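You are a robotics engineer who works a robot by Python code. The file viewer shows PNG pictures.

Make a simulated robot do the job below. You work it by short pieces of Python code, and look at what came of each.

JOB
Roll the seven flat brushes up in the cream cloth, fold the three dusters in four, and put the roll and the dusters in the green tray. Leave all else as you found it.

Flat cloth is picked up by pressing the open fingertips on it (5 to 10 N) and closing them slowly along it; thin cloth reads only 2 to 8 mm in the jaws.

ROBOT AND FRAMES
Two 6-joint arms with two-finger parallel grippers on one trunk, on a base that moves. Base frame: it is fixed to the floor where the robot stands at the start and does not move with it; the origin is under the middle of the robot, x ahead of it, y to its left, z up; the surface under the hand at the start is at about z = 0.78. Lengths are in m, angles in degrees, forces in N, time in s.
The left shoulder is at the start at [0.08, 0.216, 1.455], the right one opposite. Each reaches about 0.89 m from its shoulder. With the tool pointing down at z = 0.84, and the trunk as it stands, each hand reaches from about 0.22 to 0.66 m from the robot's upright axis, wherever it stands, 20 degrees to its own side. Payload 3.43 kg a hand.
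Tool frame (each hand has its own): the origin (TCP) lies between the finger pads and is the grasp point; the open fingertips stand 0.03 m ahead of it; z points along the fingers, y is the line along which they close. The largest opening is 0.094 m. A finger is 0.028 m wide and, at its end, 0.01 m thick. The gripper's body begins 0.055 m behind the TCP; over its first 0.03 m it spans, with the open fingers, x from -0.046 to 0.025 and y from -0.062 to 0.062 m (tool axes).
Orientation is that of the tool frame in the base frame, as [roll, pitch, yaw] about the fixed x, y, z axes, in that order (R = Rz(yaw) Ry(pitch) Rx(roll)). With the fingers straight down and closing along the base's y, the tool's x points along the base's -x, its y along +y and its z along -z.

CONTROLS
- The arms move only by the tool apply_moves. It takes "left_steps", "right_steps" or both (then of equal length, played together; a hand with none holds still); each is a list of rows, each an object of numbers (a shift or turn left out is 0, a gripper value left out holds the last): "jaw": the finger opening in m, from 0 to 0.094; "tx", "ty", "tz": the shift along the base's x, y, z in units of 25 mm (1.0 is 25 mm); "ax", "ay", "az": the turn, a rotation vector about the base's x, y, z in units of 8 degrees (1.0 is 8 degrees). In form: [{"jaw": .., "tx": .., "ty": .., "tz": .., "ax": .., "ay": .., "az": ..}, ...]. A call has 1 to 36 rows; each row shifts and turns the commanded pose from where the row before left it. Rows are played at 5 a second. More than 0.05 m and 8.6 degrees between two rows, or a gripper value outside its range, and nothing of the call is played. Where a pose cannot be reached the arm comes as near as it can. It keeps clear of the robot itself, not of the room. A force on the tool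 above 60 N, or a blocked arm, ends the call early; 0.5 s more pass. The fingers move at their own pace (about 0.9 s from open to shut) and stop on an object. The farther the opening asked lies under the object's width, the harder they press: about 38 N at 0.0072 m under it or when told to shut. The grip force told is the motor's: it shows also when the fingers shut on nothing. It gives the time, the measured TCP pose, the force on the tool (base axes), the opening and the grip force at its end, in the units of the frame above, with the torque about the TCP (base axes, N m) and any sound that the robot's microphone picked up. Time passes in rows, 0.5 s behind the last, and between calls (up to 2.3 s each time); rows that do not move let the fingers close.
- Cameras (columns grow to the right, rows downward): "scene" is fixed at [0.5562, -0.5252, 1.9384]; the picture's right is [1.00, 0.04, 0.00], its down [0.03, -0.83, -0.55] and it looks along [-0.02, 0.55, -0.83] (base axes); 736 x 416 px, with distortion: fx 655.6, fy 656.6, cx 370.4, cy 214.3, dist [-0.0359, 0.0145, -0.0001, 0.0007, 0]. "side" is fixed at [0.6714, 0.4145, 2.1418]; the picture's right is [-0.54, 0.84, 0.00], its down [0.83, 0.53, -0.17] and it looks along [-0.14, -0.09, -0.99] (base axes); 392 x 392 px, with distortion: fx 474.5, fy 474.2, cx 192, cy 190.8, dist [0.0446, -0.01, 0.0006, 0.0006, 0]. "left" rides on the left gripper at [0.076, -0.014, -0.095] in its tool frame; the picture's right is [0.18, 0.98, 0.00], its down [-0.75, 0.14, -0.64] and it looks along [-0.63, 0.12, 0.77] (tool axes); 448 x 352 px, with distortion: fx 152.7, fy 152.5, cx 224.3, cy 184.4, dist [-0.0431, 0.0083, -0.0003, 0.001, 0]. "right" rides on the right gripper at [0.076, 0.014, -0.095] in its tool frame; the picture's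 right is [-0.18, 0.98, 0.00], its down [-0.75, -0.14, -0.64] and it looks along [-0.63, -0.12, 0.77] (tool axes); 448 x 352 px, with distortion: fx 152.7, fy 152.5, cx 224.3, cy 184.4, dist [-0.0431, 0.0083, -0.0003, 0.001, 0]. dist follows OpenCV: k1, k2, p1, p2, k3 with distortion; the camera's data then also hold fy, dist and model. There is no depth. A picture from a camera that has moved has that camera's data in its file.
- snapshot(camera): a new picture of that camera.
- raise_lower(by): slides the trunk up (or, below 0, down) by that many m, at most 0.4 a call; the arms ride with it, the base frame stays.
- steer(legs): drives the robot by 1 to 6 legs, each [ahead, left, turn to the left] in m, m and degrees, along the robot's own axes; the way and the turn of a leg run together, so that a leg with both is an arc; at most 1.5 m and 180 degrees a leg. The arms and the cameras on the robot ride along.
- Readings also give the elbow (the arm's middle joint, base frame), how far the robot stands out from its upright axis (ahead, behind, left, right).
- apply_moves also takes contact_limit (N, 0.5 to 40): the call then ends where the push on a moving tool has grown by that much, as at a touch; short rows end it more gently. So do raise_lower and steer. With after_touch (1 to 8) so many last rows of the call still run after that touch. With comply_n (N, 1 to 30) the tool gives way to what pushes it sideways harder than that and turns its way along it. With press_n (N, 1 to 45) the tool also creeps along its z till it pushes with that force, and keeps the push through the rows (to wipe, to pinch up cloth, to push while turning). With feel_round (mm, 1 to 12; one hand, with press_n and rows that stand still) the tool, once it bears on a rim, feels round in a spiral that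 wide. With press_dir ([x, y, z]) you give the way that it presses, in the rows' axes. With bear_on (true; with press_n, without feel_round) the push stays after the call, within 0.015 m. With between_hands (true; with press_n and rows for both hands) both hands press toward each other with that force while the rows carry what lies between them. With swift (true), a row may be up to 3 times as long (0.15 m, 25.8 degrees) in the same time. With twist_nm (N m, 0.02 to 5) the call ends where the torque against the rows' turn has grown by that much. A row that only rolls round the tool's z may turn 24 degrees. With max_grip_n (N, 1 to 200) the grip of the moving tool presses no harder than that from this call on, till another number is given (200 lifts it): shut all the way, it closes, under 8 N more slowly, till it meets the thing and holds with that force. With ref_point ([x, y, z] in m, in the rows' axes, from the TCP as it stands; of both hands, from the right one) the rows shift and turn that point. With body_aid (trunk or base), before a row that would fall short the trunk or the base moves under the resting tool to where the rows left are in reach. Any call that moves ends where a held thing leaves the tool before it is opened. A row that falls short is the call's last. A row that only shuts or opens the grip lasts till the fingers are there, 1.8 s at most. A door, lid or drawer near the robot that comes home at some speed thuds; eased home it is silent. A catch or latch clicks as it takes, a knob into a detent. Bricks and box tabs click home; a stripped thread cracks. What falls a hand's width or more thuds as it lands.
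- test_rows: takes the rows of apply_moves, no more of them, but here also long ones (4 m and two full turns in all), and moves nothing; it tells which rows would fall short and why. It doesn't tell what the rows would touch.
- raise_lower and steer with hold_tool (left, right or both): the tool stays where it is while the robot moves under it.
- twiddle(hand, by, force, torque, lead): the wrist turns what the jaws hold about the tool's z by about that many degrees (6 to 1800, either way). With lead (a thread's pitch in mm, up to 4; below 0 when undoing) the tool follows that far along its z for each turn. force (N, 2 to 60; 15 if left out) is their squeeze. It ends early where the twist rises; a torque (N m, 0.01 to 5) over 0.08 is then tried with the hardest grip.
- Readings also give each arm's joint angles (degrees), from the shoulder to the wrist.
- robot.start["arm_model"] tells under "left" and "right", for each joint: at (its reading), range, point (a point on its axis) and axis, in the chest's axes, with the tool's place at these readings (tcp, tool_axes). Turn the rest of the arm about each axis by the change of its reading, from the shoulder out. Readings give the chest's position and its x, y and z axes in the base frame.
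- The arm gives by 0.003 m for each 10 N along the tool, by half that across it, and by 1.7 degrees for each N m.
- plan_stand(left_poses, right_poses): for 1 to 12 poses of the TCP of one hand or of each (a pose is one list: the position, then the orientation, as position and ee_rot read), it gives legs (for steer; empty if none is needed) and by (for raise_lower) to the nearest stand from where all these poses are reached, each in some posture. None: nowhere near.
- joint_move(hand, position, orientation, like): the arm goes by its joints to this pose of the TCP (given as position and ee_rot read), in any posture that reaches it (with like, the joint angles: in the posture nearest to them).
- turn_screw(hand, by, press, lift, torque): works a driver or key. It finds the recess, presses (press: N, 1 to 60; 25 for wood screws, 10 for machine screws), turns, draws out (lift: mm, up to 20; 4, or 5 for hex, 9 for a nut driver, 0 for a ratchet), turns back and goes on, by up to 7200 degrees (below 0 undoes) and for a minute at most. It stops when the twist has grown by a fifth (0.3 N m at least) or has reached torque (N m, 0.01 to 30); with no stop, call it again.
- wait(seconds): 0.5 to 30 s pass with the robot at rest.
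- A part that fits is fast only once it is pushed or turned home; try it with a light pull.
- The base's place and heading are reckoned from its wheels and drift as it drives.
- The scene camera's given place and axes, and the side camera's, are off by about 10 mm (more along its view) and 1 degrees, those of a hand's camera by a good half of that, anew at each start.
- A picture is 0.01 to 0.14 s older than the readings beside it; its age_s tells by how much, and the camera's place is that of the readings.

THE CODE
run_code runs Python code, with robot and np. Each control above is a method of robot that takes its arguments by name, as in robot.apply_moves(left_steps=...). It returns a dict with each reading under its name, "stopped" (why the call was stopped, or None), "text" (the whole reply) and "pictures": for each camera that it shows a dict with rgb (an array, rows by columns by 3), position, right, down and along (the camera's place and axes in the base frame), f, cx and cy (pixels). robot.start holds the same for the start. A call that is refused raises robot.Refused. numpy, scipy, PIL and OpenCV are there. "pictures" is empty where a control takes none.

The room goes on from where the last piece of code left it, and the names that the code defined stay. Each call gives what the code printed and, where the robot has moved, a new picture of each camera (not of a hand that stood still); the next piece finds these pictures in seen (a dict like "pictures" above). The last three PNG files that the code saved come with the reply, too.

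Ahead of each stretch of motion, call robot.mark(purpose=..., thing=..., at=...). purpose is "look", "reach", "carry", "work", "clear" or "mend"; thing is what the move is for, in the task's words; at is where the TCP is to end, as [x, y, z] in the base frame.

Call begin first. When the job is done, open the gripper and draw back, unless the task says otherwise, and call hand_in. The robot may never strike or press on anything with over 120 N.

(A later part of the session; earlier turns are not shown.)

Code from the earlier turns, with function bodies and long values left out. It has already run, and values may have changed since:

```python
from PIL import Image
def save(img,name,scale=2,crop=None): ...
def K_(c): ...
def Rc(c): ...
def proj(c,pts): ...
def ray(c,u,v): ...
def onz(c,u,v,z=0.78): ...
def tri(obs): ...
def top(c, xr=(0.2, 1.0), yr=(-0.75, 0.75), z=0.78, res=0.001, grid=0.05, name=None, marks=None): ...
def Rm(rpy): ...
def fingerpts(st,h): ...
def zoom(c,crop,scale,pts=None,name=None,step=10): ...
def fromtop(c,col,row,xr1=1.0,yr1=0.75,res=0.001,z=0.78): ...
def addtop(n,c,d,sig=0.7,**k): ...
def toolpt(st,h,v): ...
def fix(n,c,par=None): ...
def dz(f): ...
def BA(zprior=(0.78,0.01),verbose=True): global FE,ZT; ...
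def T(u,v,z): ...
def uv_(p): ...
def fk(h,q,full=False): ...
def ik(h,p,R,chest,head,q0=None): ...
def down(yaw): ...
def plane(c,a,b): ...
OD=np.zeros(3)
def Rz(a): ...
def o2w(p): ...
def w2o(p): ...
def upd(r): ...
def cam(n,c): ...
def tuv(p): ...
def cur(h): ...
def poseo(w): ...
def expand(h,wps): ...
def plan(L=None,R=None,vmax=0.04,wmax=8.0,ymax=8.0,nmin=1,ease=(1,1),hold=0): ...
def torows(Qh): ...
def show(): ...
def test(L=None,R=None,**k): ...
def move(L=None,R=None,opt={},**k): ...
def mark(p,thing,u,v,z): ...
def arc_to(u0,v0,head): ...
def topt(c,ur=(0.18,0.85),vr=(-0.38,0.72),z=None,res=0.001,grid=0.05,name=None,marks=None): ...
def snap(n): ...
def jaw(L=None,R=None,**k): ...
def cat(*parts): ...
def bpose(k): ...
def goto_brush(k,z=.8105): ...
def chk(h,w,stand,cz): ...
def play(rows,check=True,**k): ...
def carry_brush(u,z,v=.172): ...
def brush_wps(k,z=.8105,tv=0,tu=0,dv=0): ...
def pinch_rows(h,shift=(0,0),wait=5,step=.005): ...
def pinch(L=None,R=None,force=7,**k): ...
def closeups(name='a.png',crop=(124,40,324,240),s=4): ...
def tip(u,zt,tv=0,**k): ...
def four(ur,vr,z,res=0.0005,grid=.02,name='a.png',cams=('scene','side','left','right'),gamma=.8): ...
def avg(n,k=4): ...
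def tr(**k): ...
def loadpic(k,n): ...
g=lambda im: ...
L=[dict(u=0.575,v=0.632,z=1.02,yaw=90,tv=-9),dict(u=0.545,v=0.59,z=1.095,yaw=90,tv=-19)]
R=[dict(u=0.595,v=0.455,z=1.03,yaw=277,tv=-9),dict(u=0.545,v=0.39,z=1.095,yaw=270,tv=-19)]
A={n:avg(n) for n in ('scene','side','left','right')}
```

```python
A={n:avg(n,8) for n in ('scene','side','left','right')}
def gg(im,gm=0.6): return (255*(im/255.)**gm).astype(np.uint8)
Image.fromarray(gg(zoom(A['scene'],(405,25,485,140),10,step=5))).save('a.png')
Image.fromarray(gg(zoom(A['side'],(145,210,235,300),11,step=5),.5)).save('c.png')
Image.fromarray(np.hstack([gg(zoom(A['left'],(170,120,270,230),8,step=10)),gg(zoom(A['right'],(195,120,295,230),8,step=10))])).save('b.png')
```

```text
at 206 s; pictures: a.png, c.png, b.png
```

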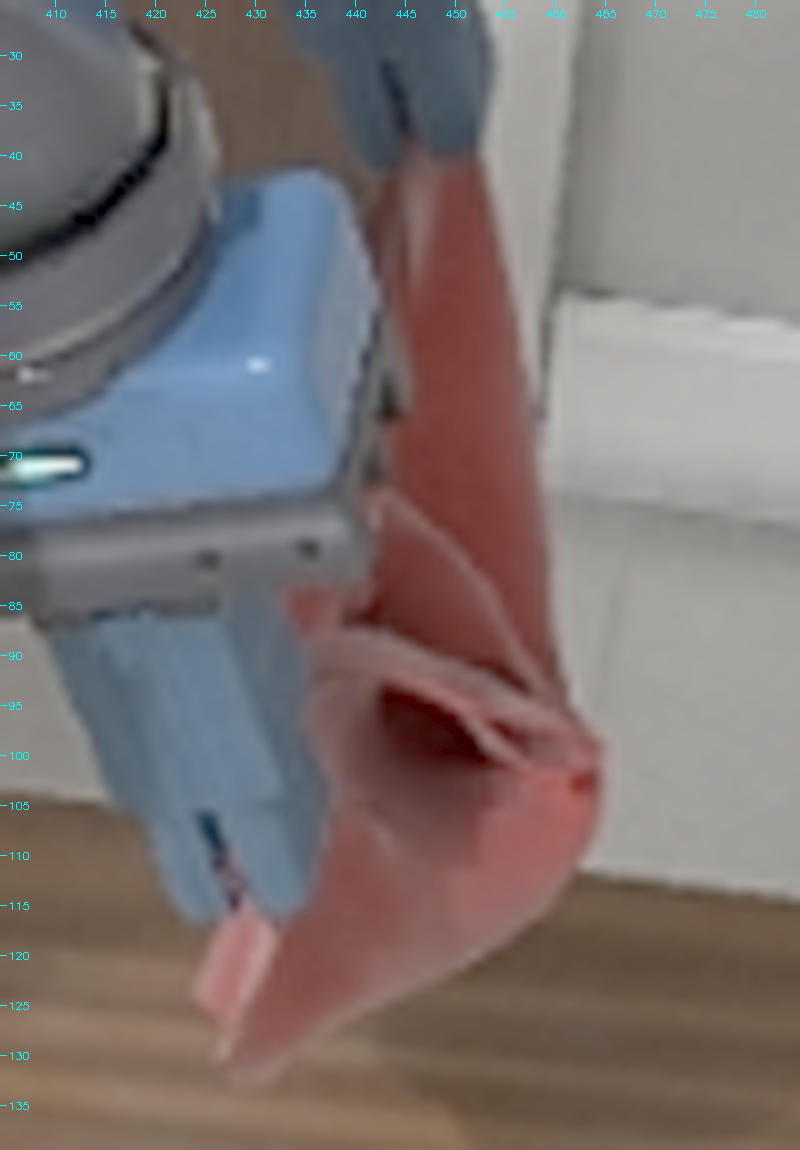

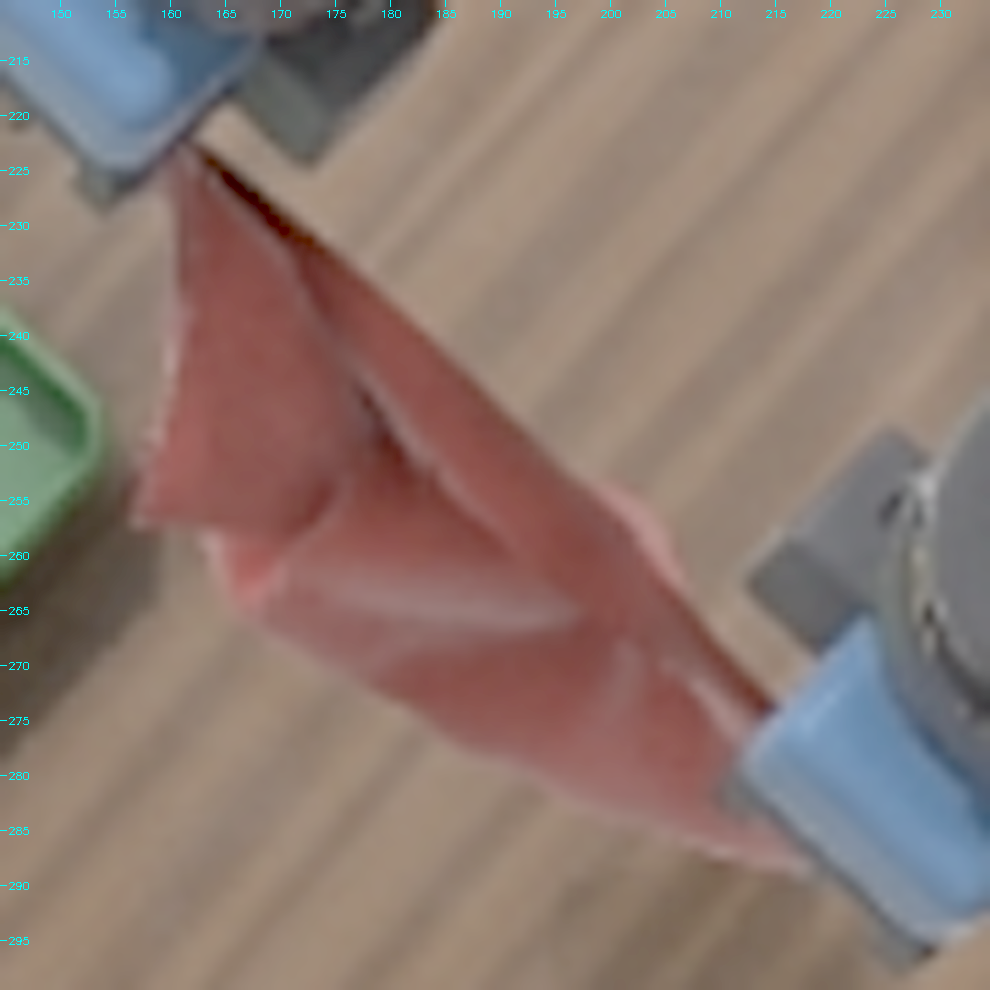

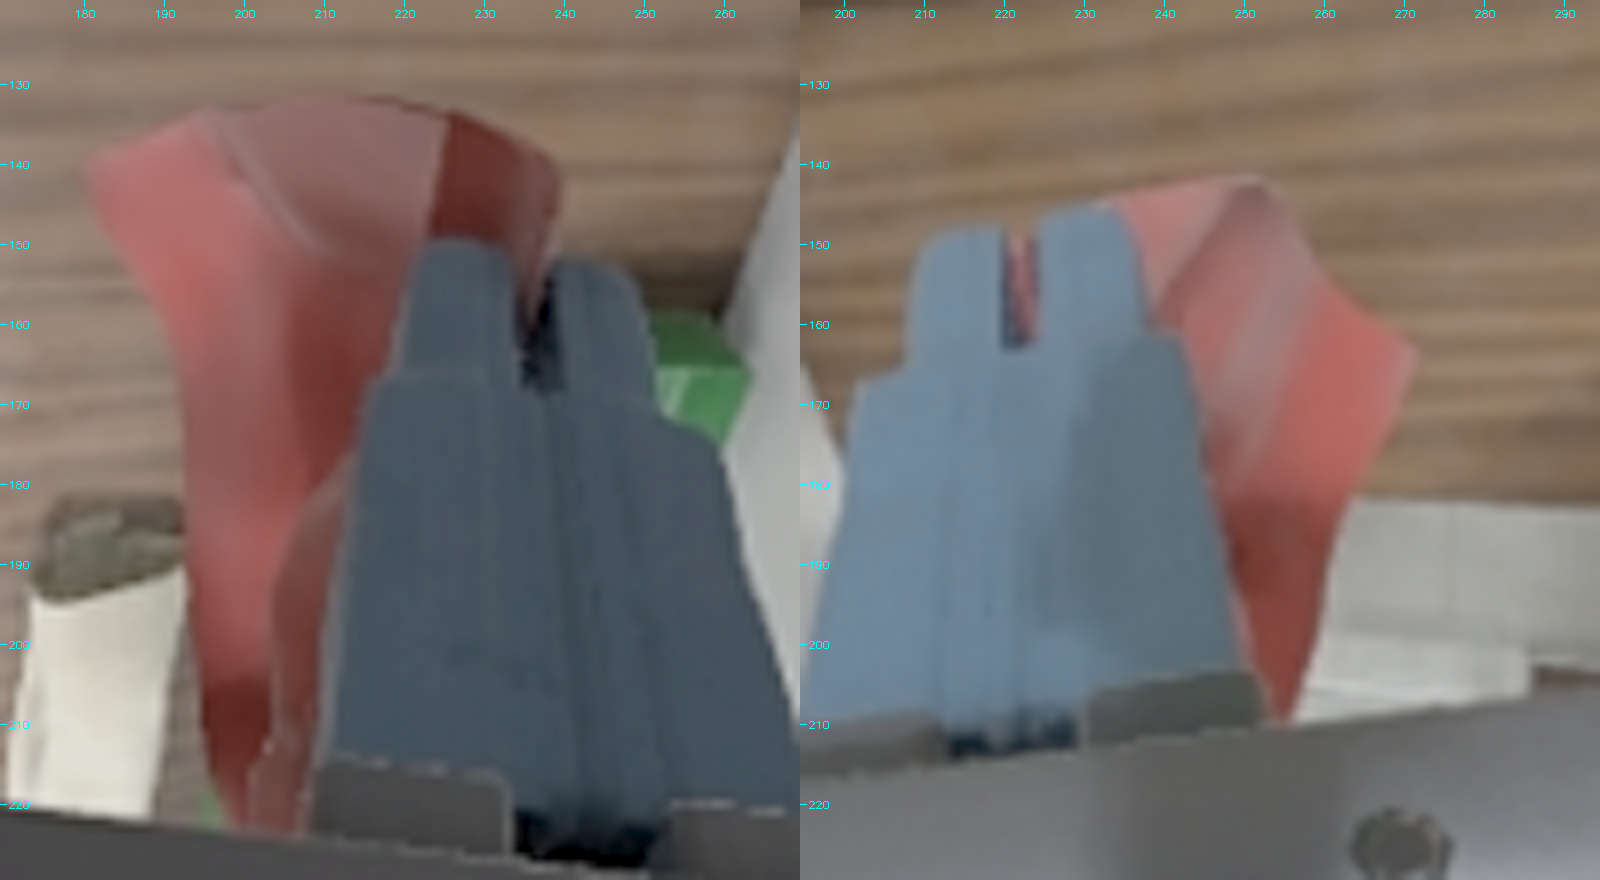

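```python
print('low tip',tr(scene=(427.5,132),right=(251,142)))
print('nose',tr(scene=(464,100),side=(167,264)), tr(scene=(462,103),side=(157,257)),tr(scene=(464,100),side=(157,257)),tr(scene=(462,103),side=(167,264)))
print('near bulge',tr(left=(180.5,141),right=(271,163)), tr(left=(180.5,141),side=(203,256)))
print('A tip',tr(left=(225.5,133.5),scene=(446,53)))
for h in('left','right'):
    c=cur(h); tipp=T(c[0]+.03*np.sin(np.radians(19)),c[1],c[2]-.028)
    for n in A: print(h,n,np.round(proj(A[n],[tipp,tipp-[0,0,.05],tipp-[0,0,.1],tipp-[0,0,.25]]),0).tolist())
```

```text
low tip (array([0.5472, 0.4156, 0.9805]), [array([ 0.1, -0.1]), array([ 0.2, -0.2])])
nose (array([0.6054, 0.4738, 1.0199]), [array([-0.1, -0. ]), array([-0.1,  0.1])]) (array([0.6063, 0.4469, 1.0393]), [array([1.5, 0.1]), array([ 0.8, -0.9])]) (array([0.6077, 0.4476, 1.0471]), [array([0.6, 0.1]), array([ 0.3, -0.4])]) (array([0.6039, 0.4733, 1.0117]), [array([0.7, 0.1]), array([ 0.4, -0.4])])
near bulge (array([0.5291, 0.52  , 0.8806]), [array([ 0., -0.]), array([0., 0.])]) (array([0.5283, 0.5218, 0.8846]), [array([-0.1,  0. ]), array([-0.1,  0.1])])
A tip (array([0.5568, 0.5979, 1.0201]), [array([-4.2,  0.6]), array([ 2.3, -0.7])])
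left scene [[448.0, 36.0], [446.0, 56.0], [445.0, 74.0], [440.0, 122.0]]
left side [[220.0, 283.0], [219.0, 283.0], [217.0, 282.0], [214.0, 281.0]]
left left [[233.0, 165.0], [218.0, 140.0], [207.0, 123.0], [190.0, 96.0]]
left right [[246.0, 254.0], [251.0, 230.0], [255.0, 211.0], [264.0, 171.0]]
right scene [[432.0, 111.0], [430.0, 129.0], [429.0, 147.0], [425.0, 193.0]]
right side [[155.0, 221.0], [156.0, 223.0], [157.0, 225.0], [161.0, 231.0]]
right left [[208.0, 260.0], [201.0, 235.0], [197.0, 215.0], [187.0, 173.0]]
right right [[224.0, 160.0], [238.0, 137.0], [246.0, 121.0], [261.0, 95.0]]
at 206 s; pictures: none, as the robot has not moved
```

```python
mark('work','red duster',0.545,0.59,1.095)
def vec(du=0,dv=0,dz=0):
    d=Rz(-OD[2])@T(du,dv,0)/0.025; return dict(tx=float(d[0]),ty=float(d[1]),tz=float(dz/0.025),jaw=0.0)
seq=[(0.02,-0.10),(-0.02,0.10),(0.075,-0.06),(-0.075,0.06),(0.02,-0.10),(-0.02,0.10),(0,0),(0,0)]
rows={h:[vec(a,0,b) for a,b in seq] for h in('left','right')}
play(rows,swift=True); show()
def look3():
    global A
    A={n:avg(n,4) for n in ('scene','side','left','right')}
    Image.fromarray(gg(zoom(A['scene'],(380,20,510,210),6,step=10))).save('a.png')
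    Image.fromarray(gg(zoom(A['side'],(130,200,250,310),8,step=10),.5)).save('c.png')
    Image.fromarray(np.hstack([gg(zoom(A['left'],(150,70,290,230),5,step=10)),gg(zoom(A['right'],(170,70,310,230),5,step=10))])).save('b.png')
look3()
```

```text
left uvz [0.5441 0.5897 1.0967] ori [ 90.2  -0.  -18.9] gap 0.0027 grip 3.9 F [0.3, 0.4, -0.8] q [-19, 21, 0, 101, -1, -103, -87]
right uvz [0.5435 0.3892 1.0973] ori [269.8   0.2 -18.6] gap 0.0023 grip 38.3 F [1.2, -0.5, 0.5] q [-14, 11, 0, 115, -10, -110, -65]
chest z 1.4794 t 209.5 stopped None
at 211 s; pictures: scene, side, a.png, c.png, b.png
```

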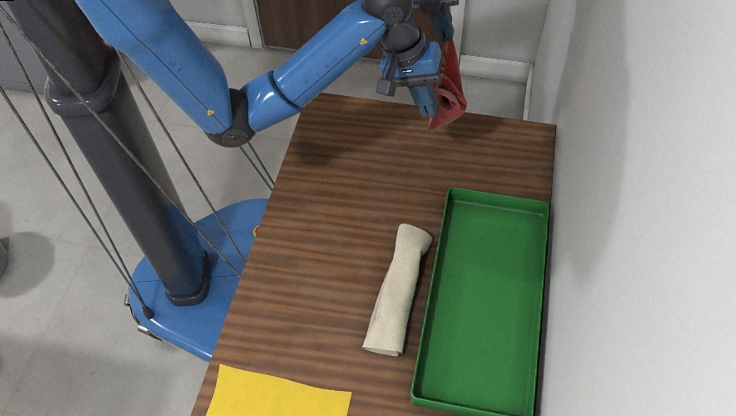

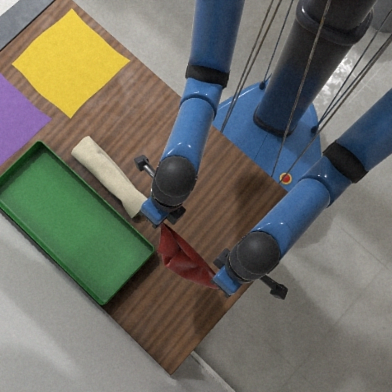

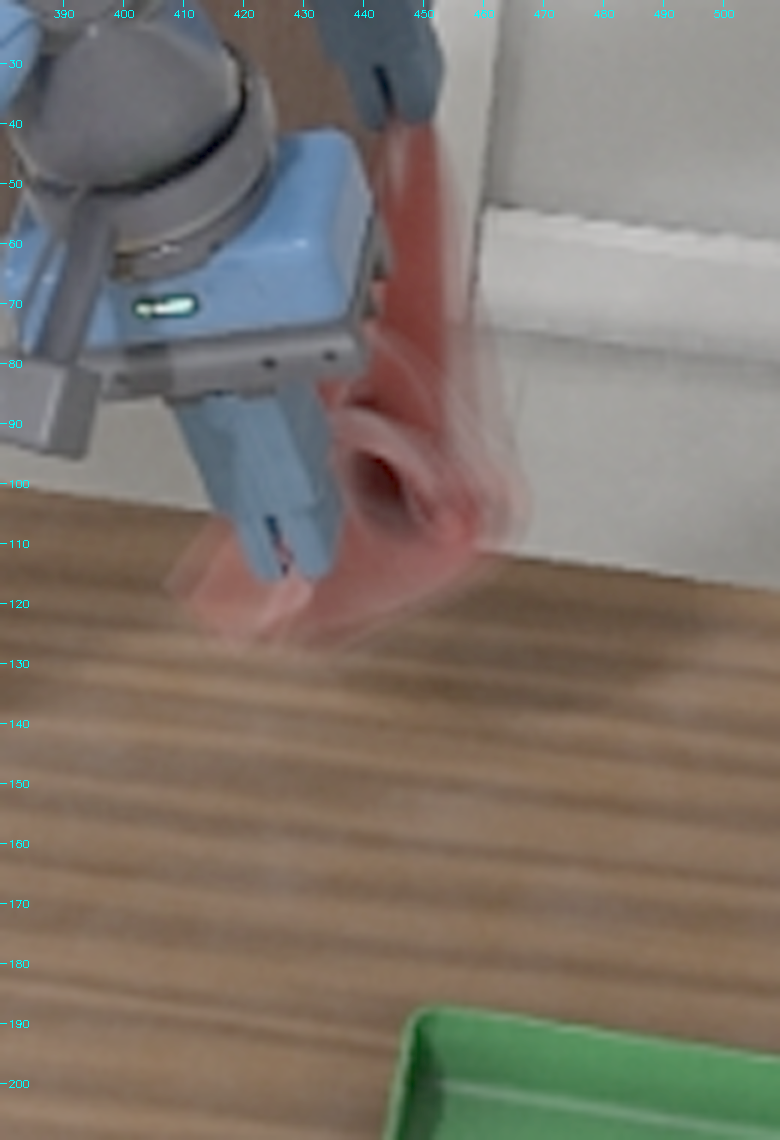

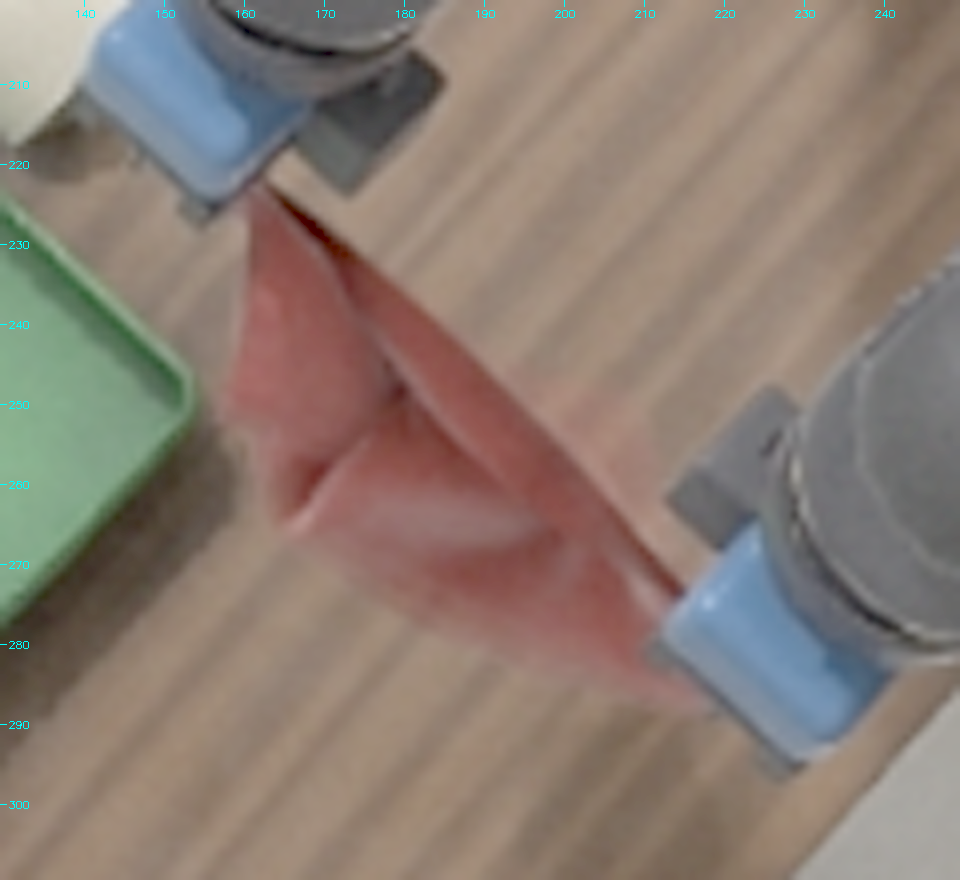

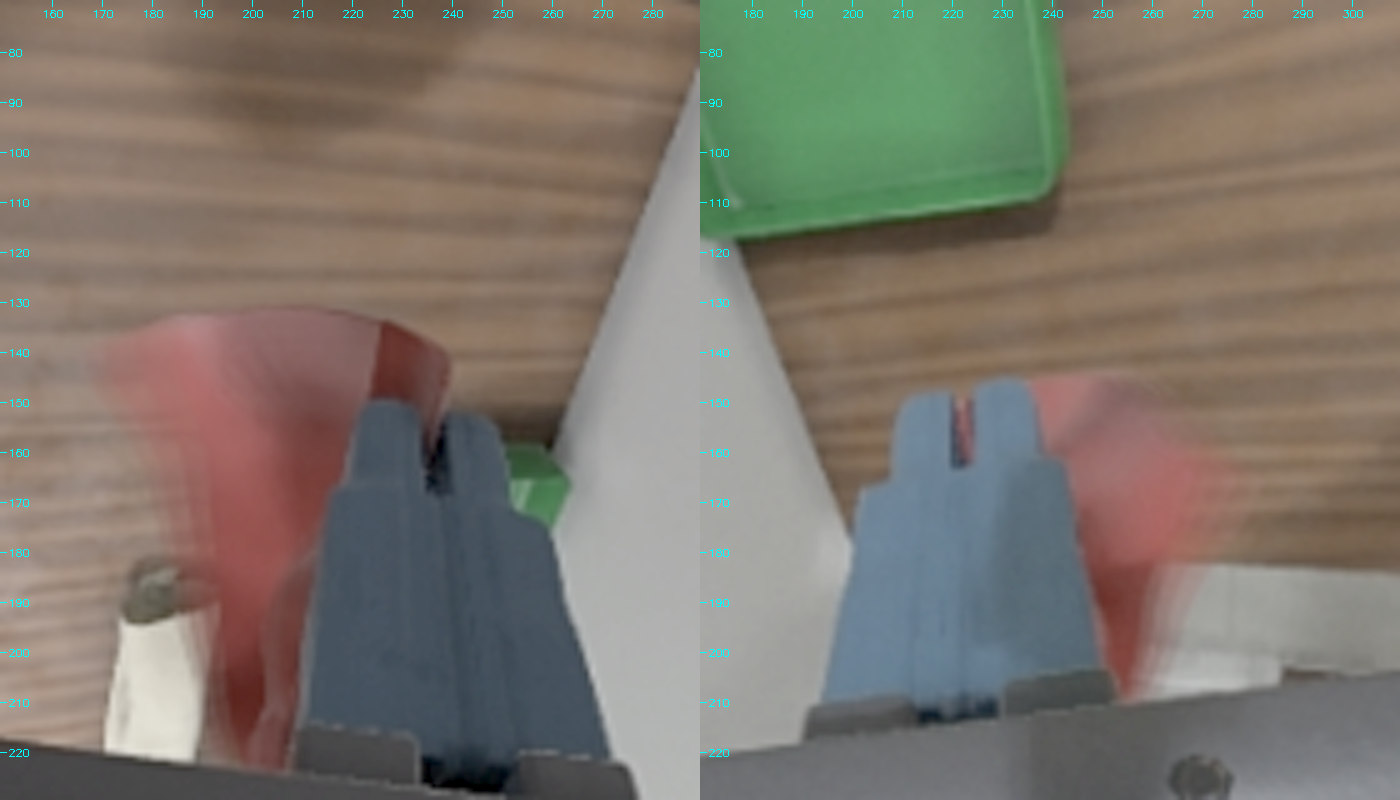

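```python
S=[]
for i in range(8):
    S.append({n:snap(n) for n in ('scene','side','left','right')})
ims=[gg(zoom(s['scene'],(400,30,480,140),5,step=10)) for s in S]
Image.fromarray(np.vstack([np.hstack(ims[:4]),np.hstack(ims[4:])])).save('a.png')
ims=[gg(zoom(s['side'],(148,215,228,295),5,step=10),.5) for s in S]
Image.fromarray(np.vstack([np.hstack(ims[:4]),np.hstack(ims[4:])])).save('c.png')
ims=[gg(zoom(s['left'],(165,120,265,230),4,step=10),.5) for s in S]
Image.fromarray(np.vstack([np.hstack(ims[:4]),np.hstack(ims[4:])])).save('b.png')
```

```text
at 212 s; pictures: a.png, c.png, b.png
```

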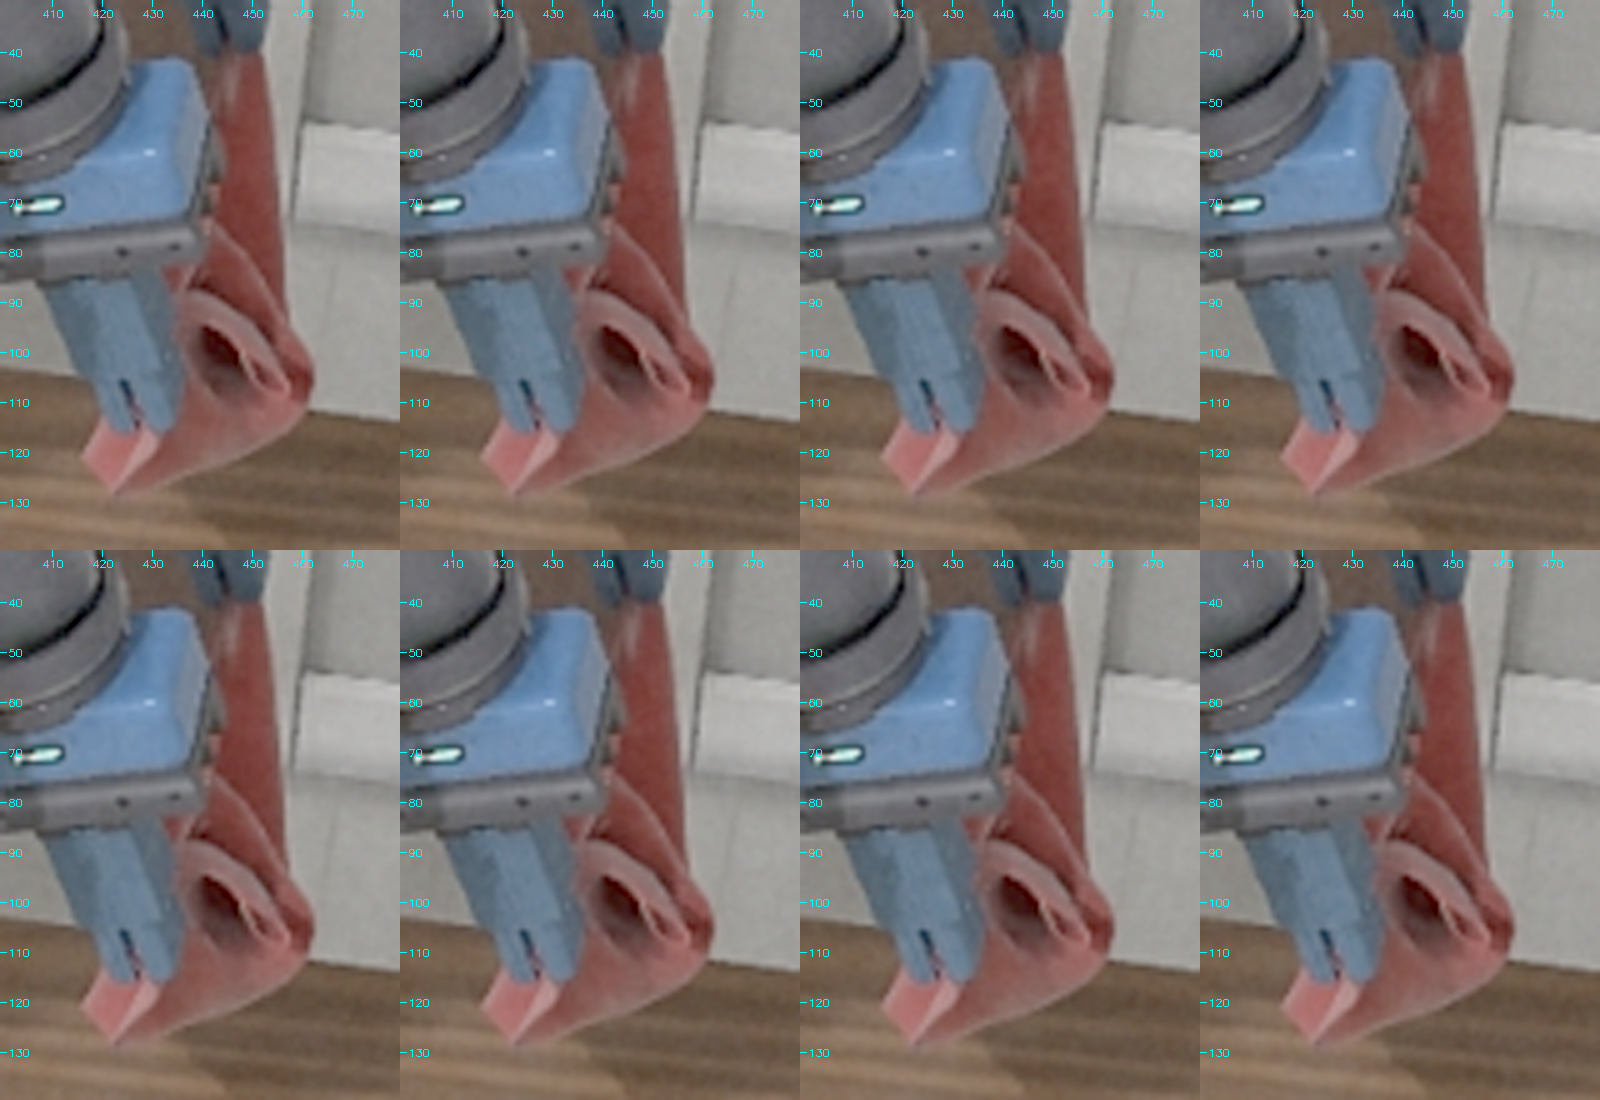

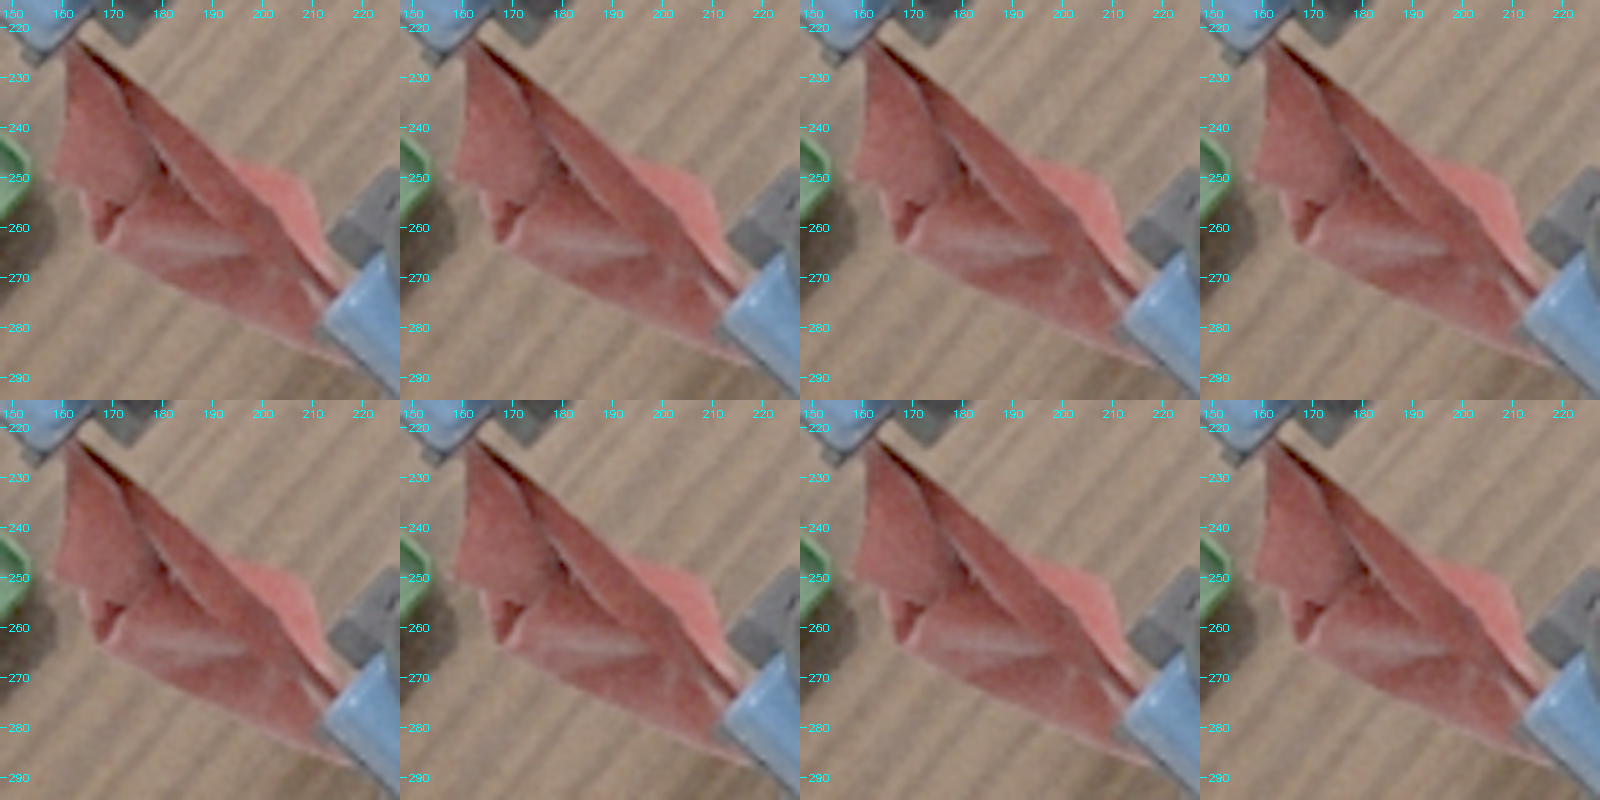

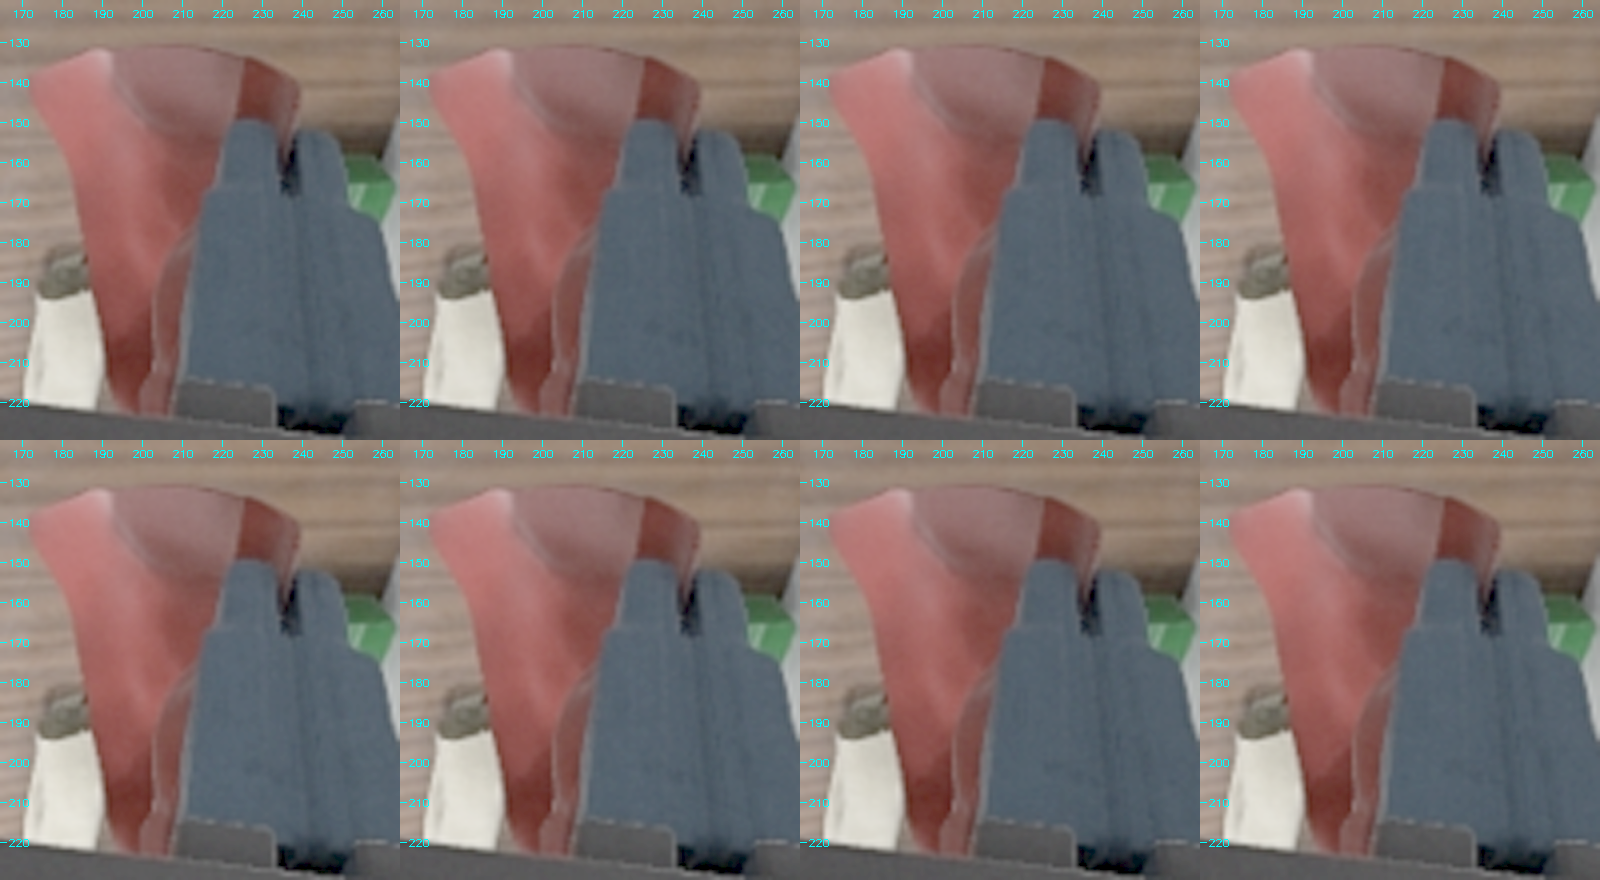

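```python
A={n:avg(n,8) for n in ('scene','side','left','right')}
def curve_tri(n1,pts1,n2,poly2):
    poly2=np.array(poly2,float); t=np.r_[0,np.cumsum(np.linalg.norm(np.diff(poly2,axis=0),axis=1))]
    tt=np.linspace(0,t[-1],200); P2=np.c_[np.interp(tt,t,poly2[:,0]),np.interp(tt,t,poly2[:,1])]
    for p in pts1:
        best=min(((np.abs(np.array(tri([(A[n1],*p),(A[n2],*q)])[1])).sum(),i) for i,q in enumerate(P2)))
        q=P2[best[1]]; print(p,np.round(q,1),np.round(tuv(tri([(A[n1],*p),(A[n2],*q)])[0]),3),round(best[0],1))
curve_tri('left',[(211,179),(206,188),(203.5,200),(203,210),(200,220)],'side',[(161,222),(180,236),(195,251),(205,262),(215,275)])
Image.fromarray(gg(zoom(A['scene'],(405,25,485,140),10,step=5),.55)).save('a.png')
Image.fromarray(gg(zoom(A['side'],(145,210,235,300),12,step=5),.55)).save('c.png')
def stretch(im):
    x=im[...,0].astype(float); lo,hi=np.percentile(x,[1,99]); return (np.clip((x-lo)/(hi-lo),0,1)**.8*255).astype(np.uint8)
Image.fromarray(np.hstack([gg(zoom(A['left'],(165,120,265,230),8,step=10)),gg(zoom(A['right'],(195,120,295,230),8,step=10))])).save('b.png')
```

```text
(211, 179) [209.4 267.7] [0.545 0.551 1.042] 0.1
(206, 188) [204.2 261.1] [0.542 0.532 1.037] 0.0
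(203.5, 200) [198.  254.3] [0.54  0.511 1.038] 0.0
(203, 210) [193.9 249.9] [0.54  0.498 1.044] 0.0
(200, 220) [185.2 241.2] [0.539 0.47  1.04 ] 0.0
at 212 s; pictures: a.png, c.png, b.png
```

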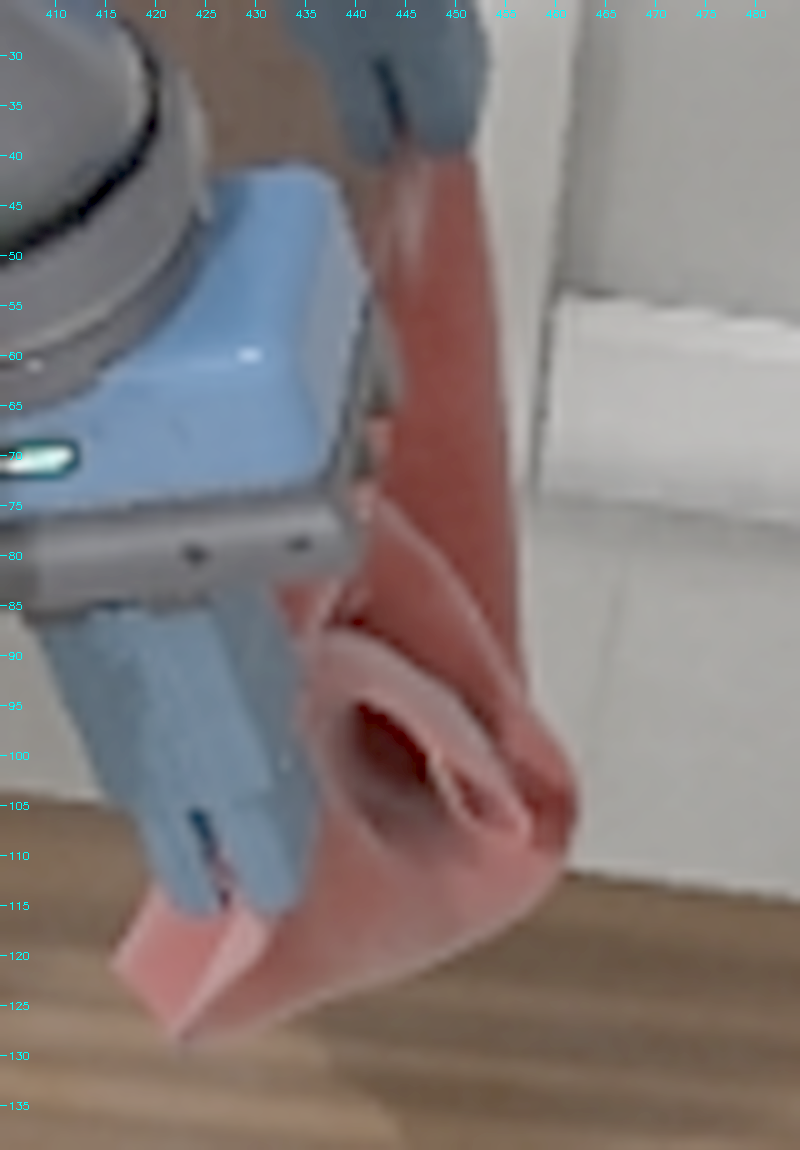

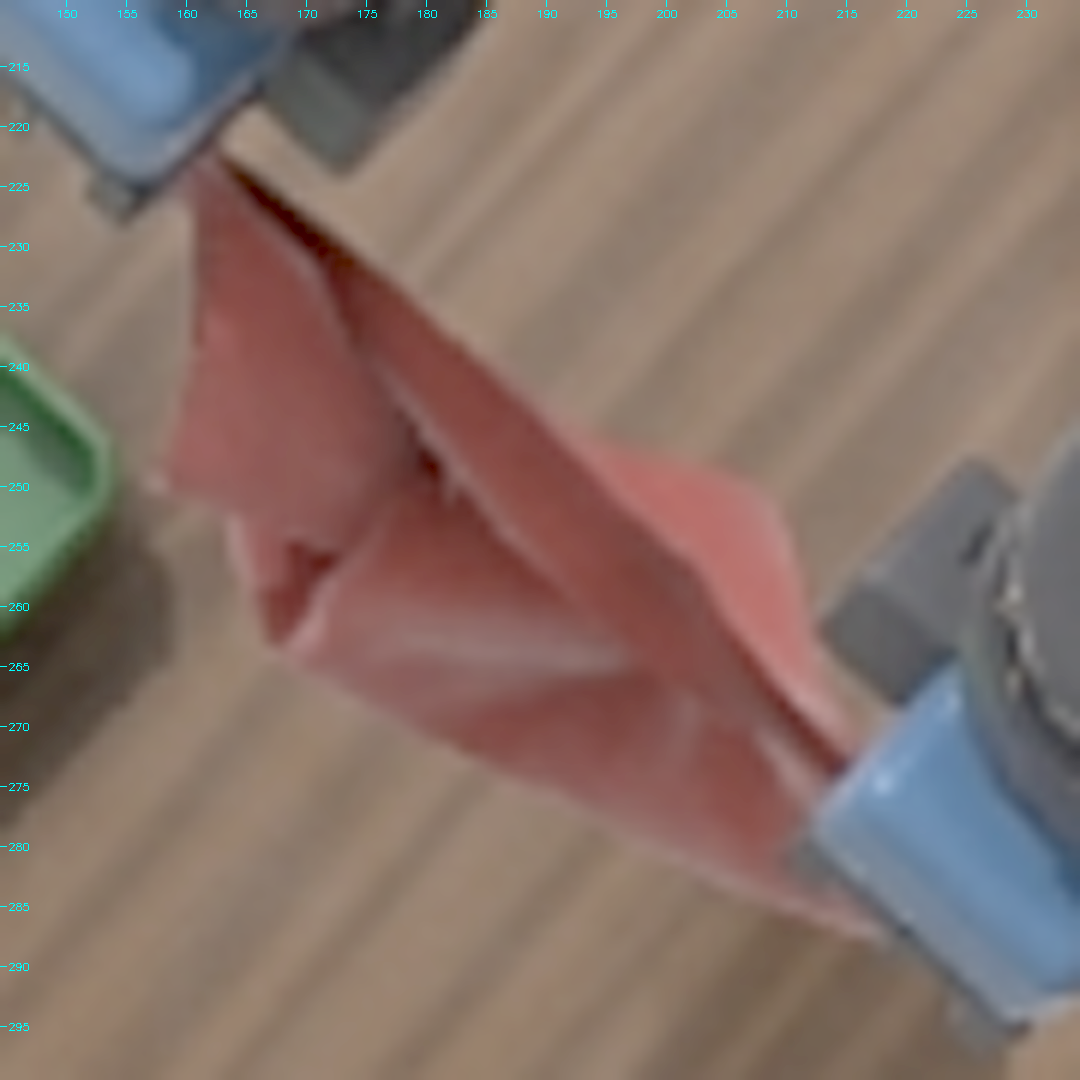

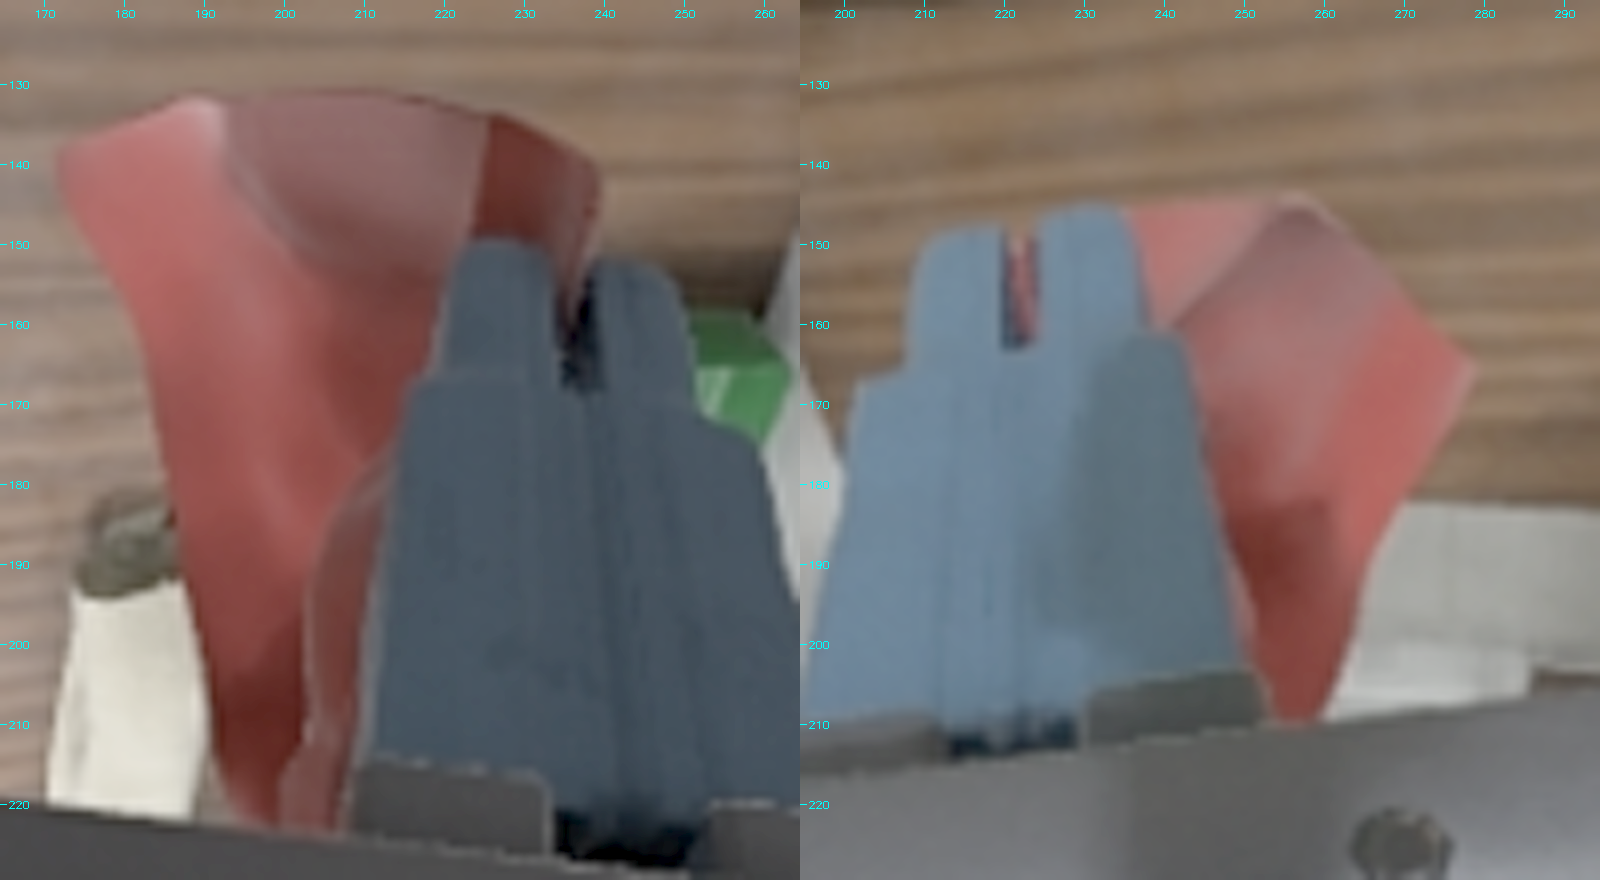

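```python
mark('work','red duster',0.545,0.62,1.095)
move([dict(v=0.615)],[dict(v=0.379)],vmax=0.012,opt=dict(max_grip_n=200)); show()
look3()
```

```text
left uvz [0.5427 0.6136 1.0966] ori [ 90.1  -0.4 -18.9] gap 0.003 grip 3.5 F [-1.4, -6.8, -0.6] q [-16, 21, 0, 101, 0, -103, -90]
right uvz [0.5431 0.3809 1.0978] ori [269.8   0.7 -18.8] gap 0.0023 grip 37.9 F [4.0, 5.5, -1.3] q [-12, 11, 0, 116, -9, -110, -66]
chest z 1.4794 t 212.7 stopped None
at 213 s; pictures: scene, right, left, side, a.png, c.png, b.png
```

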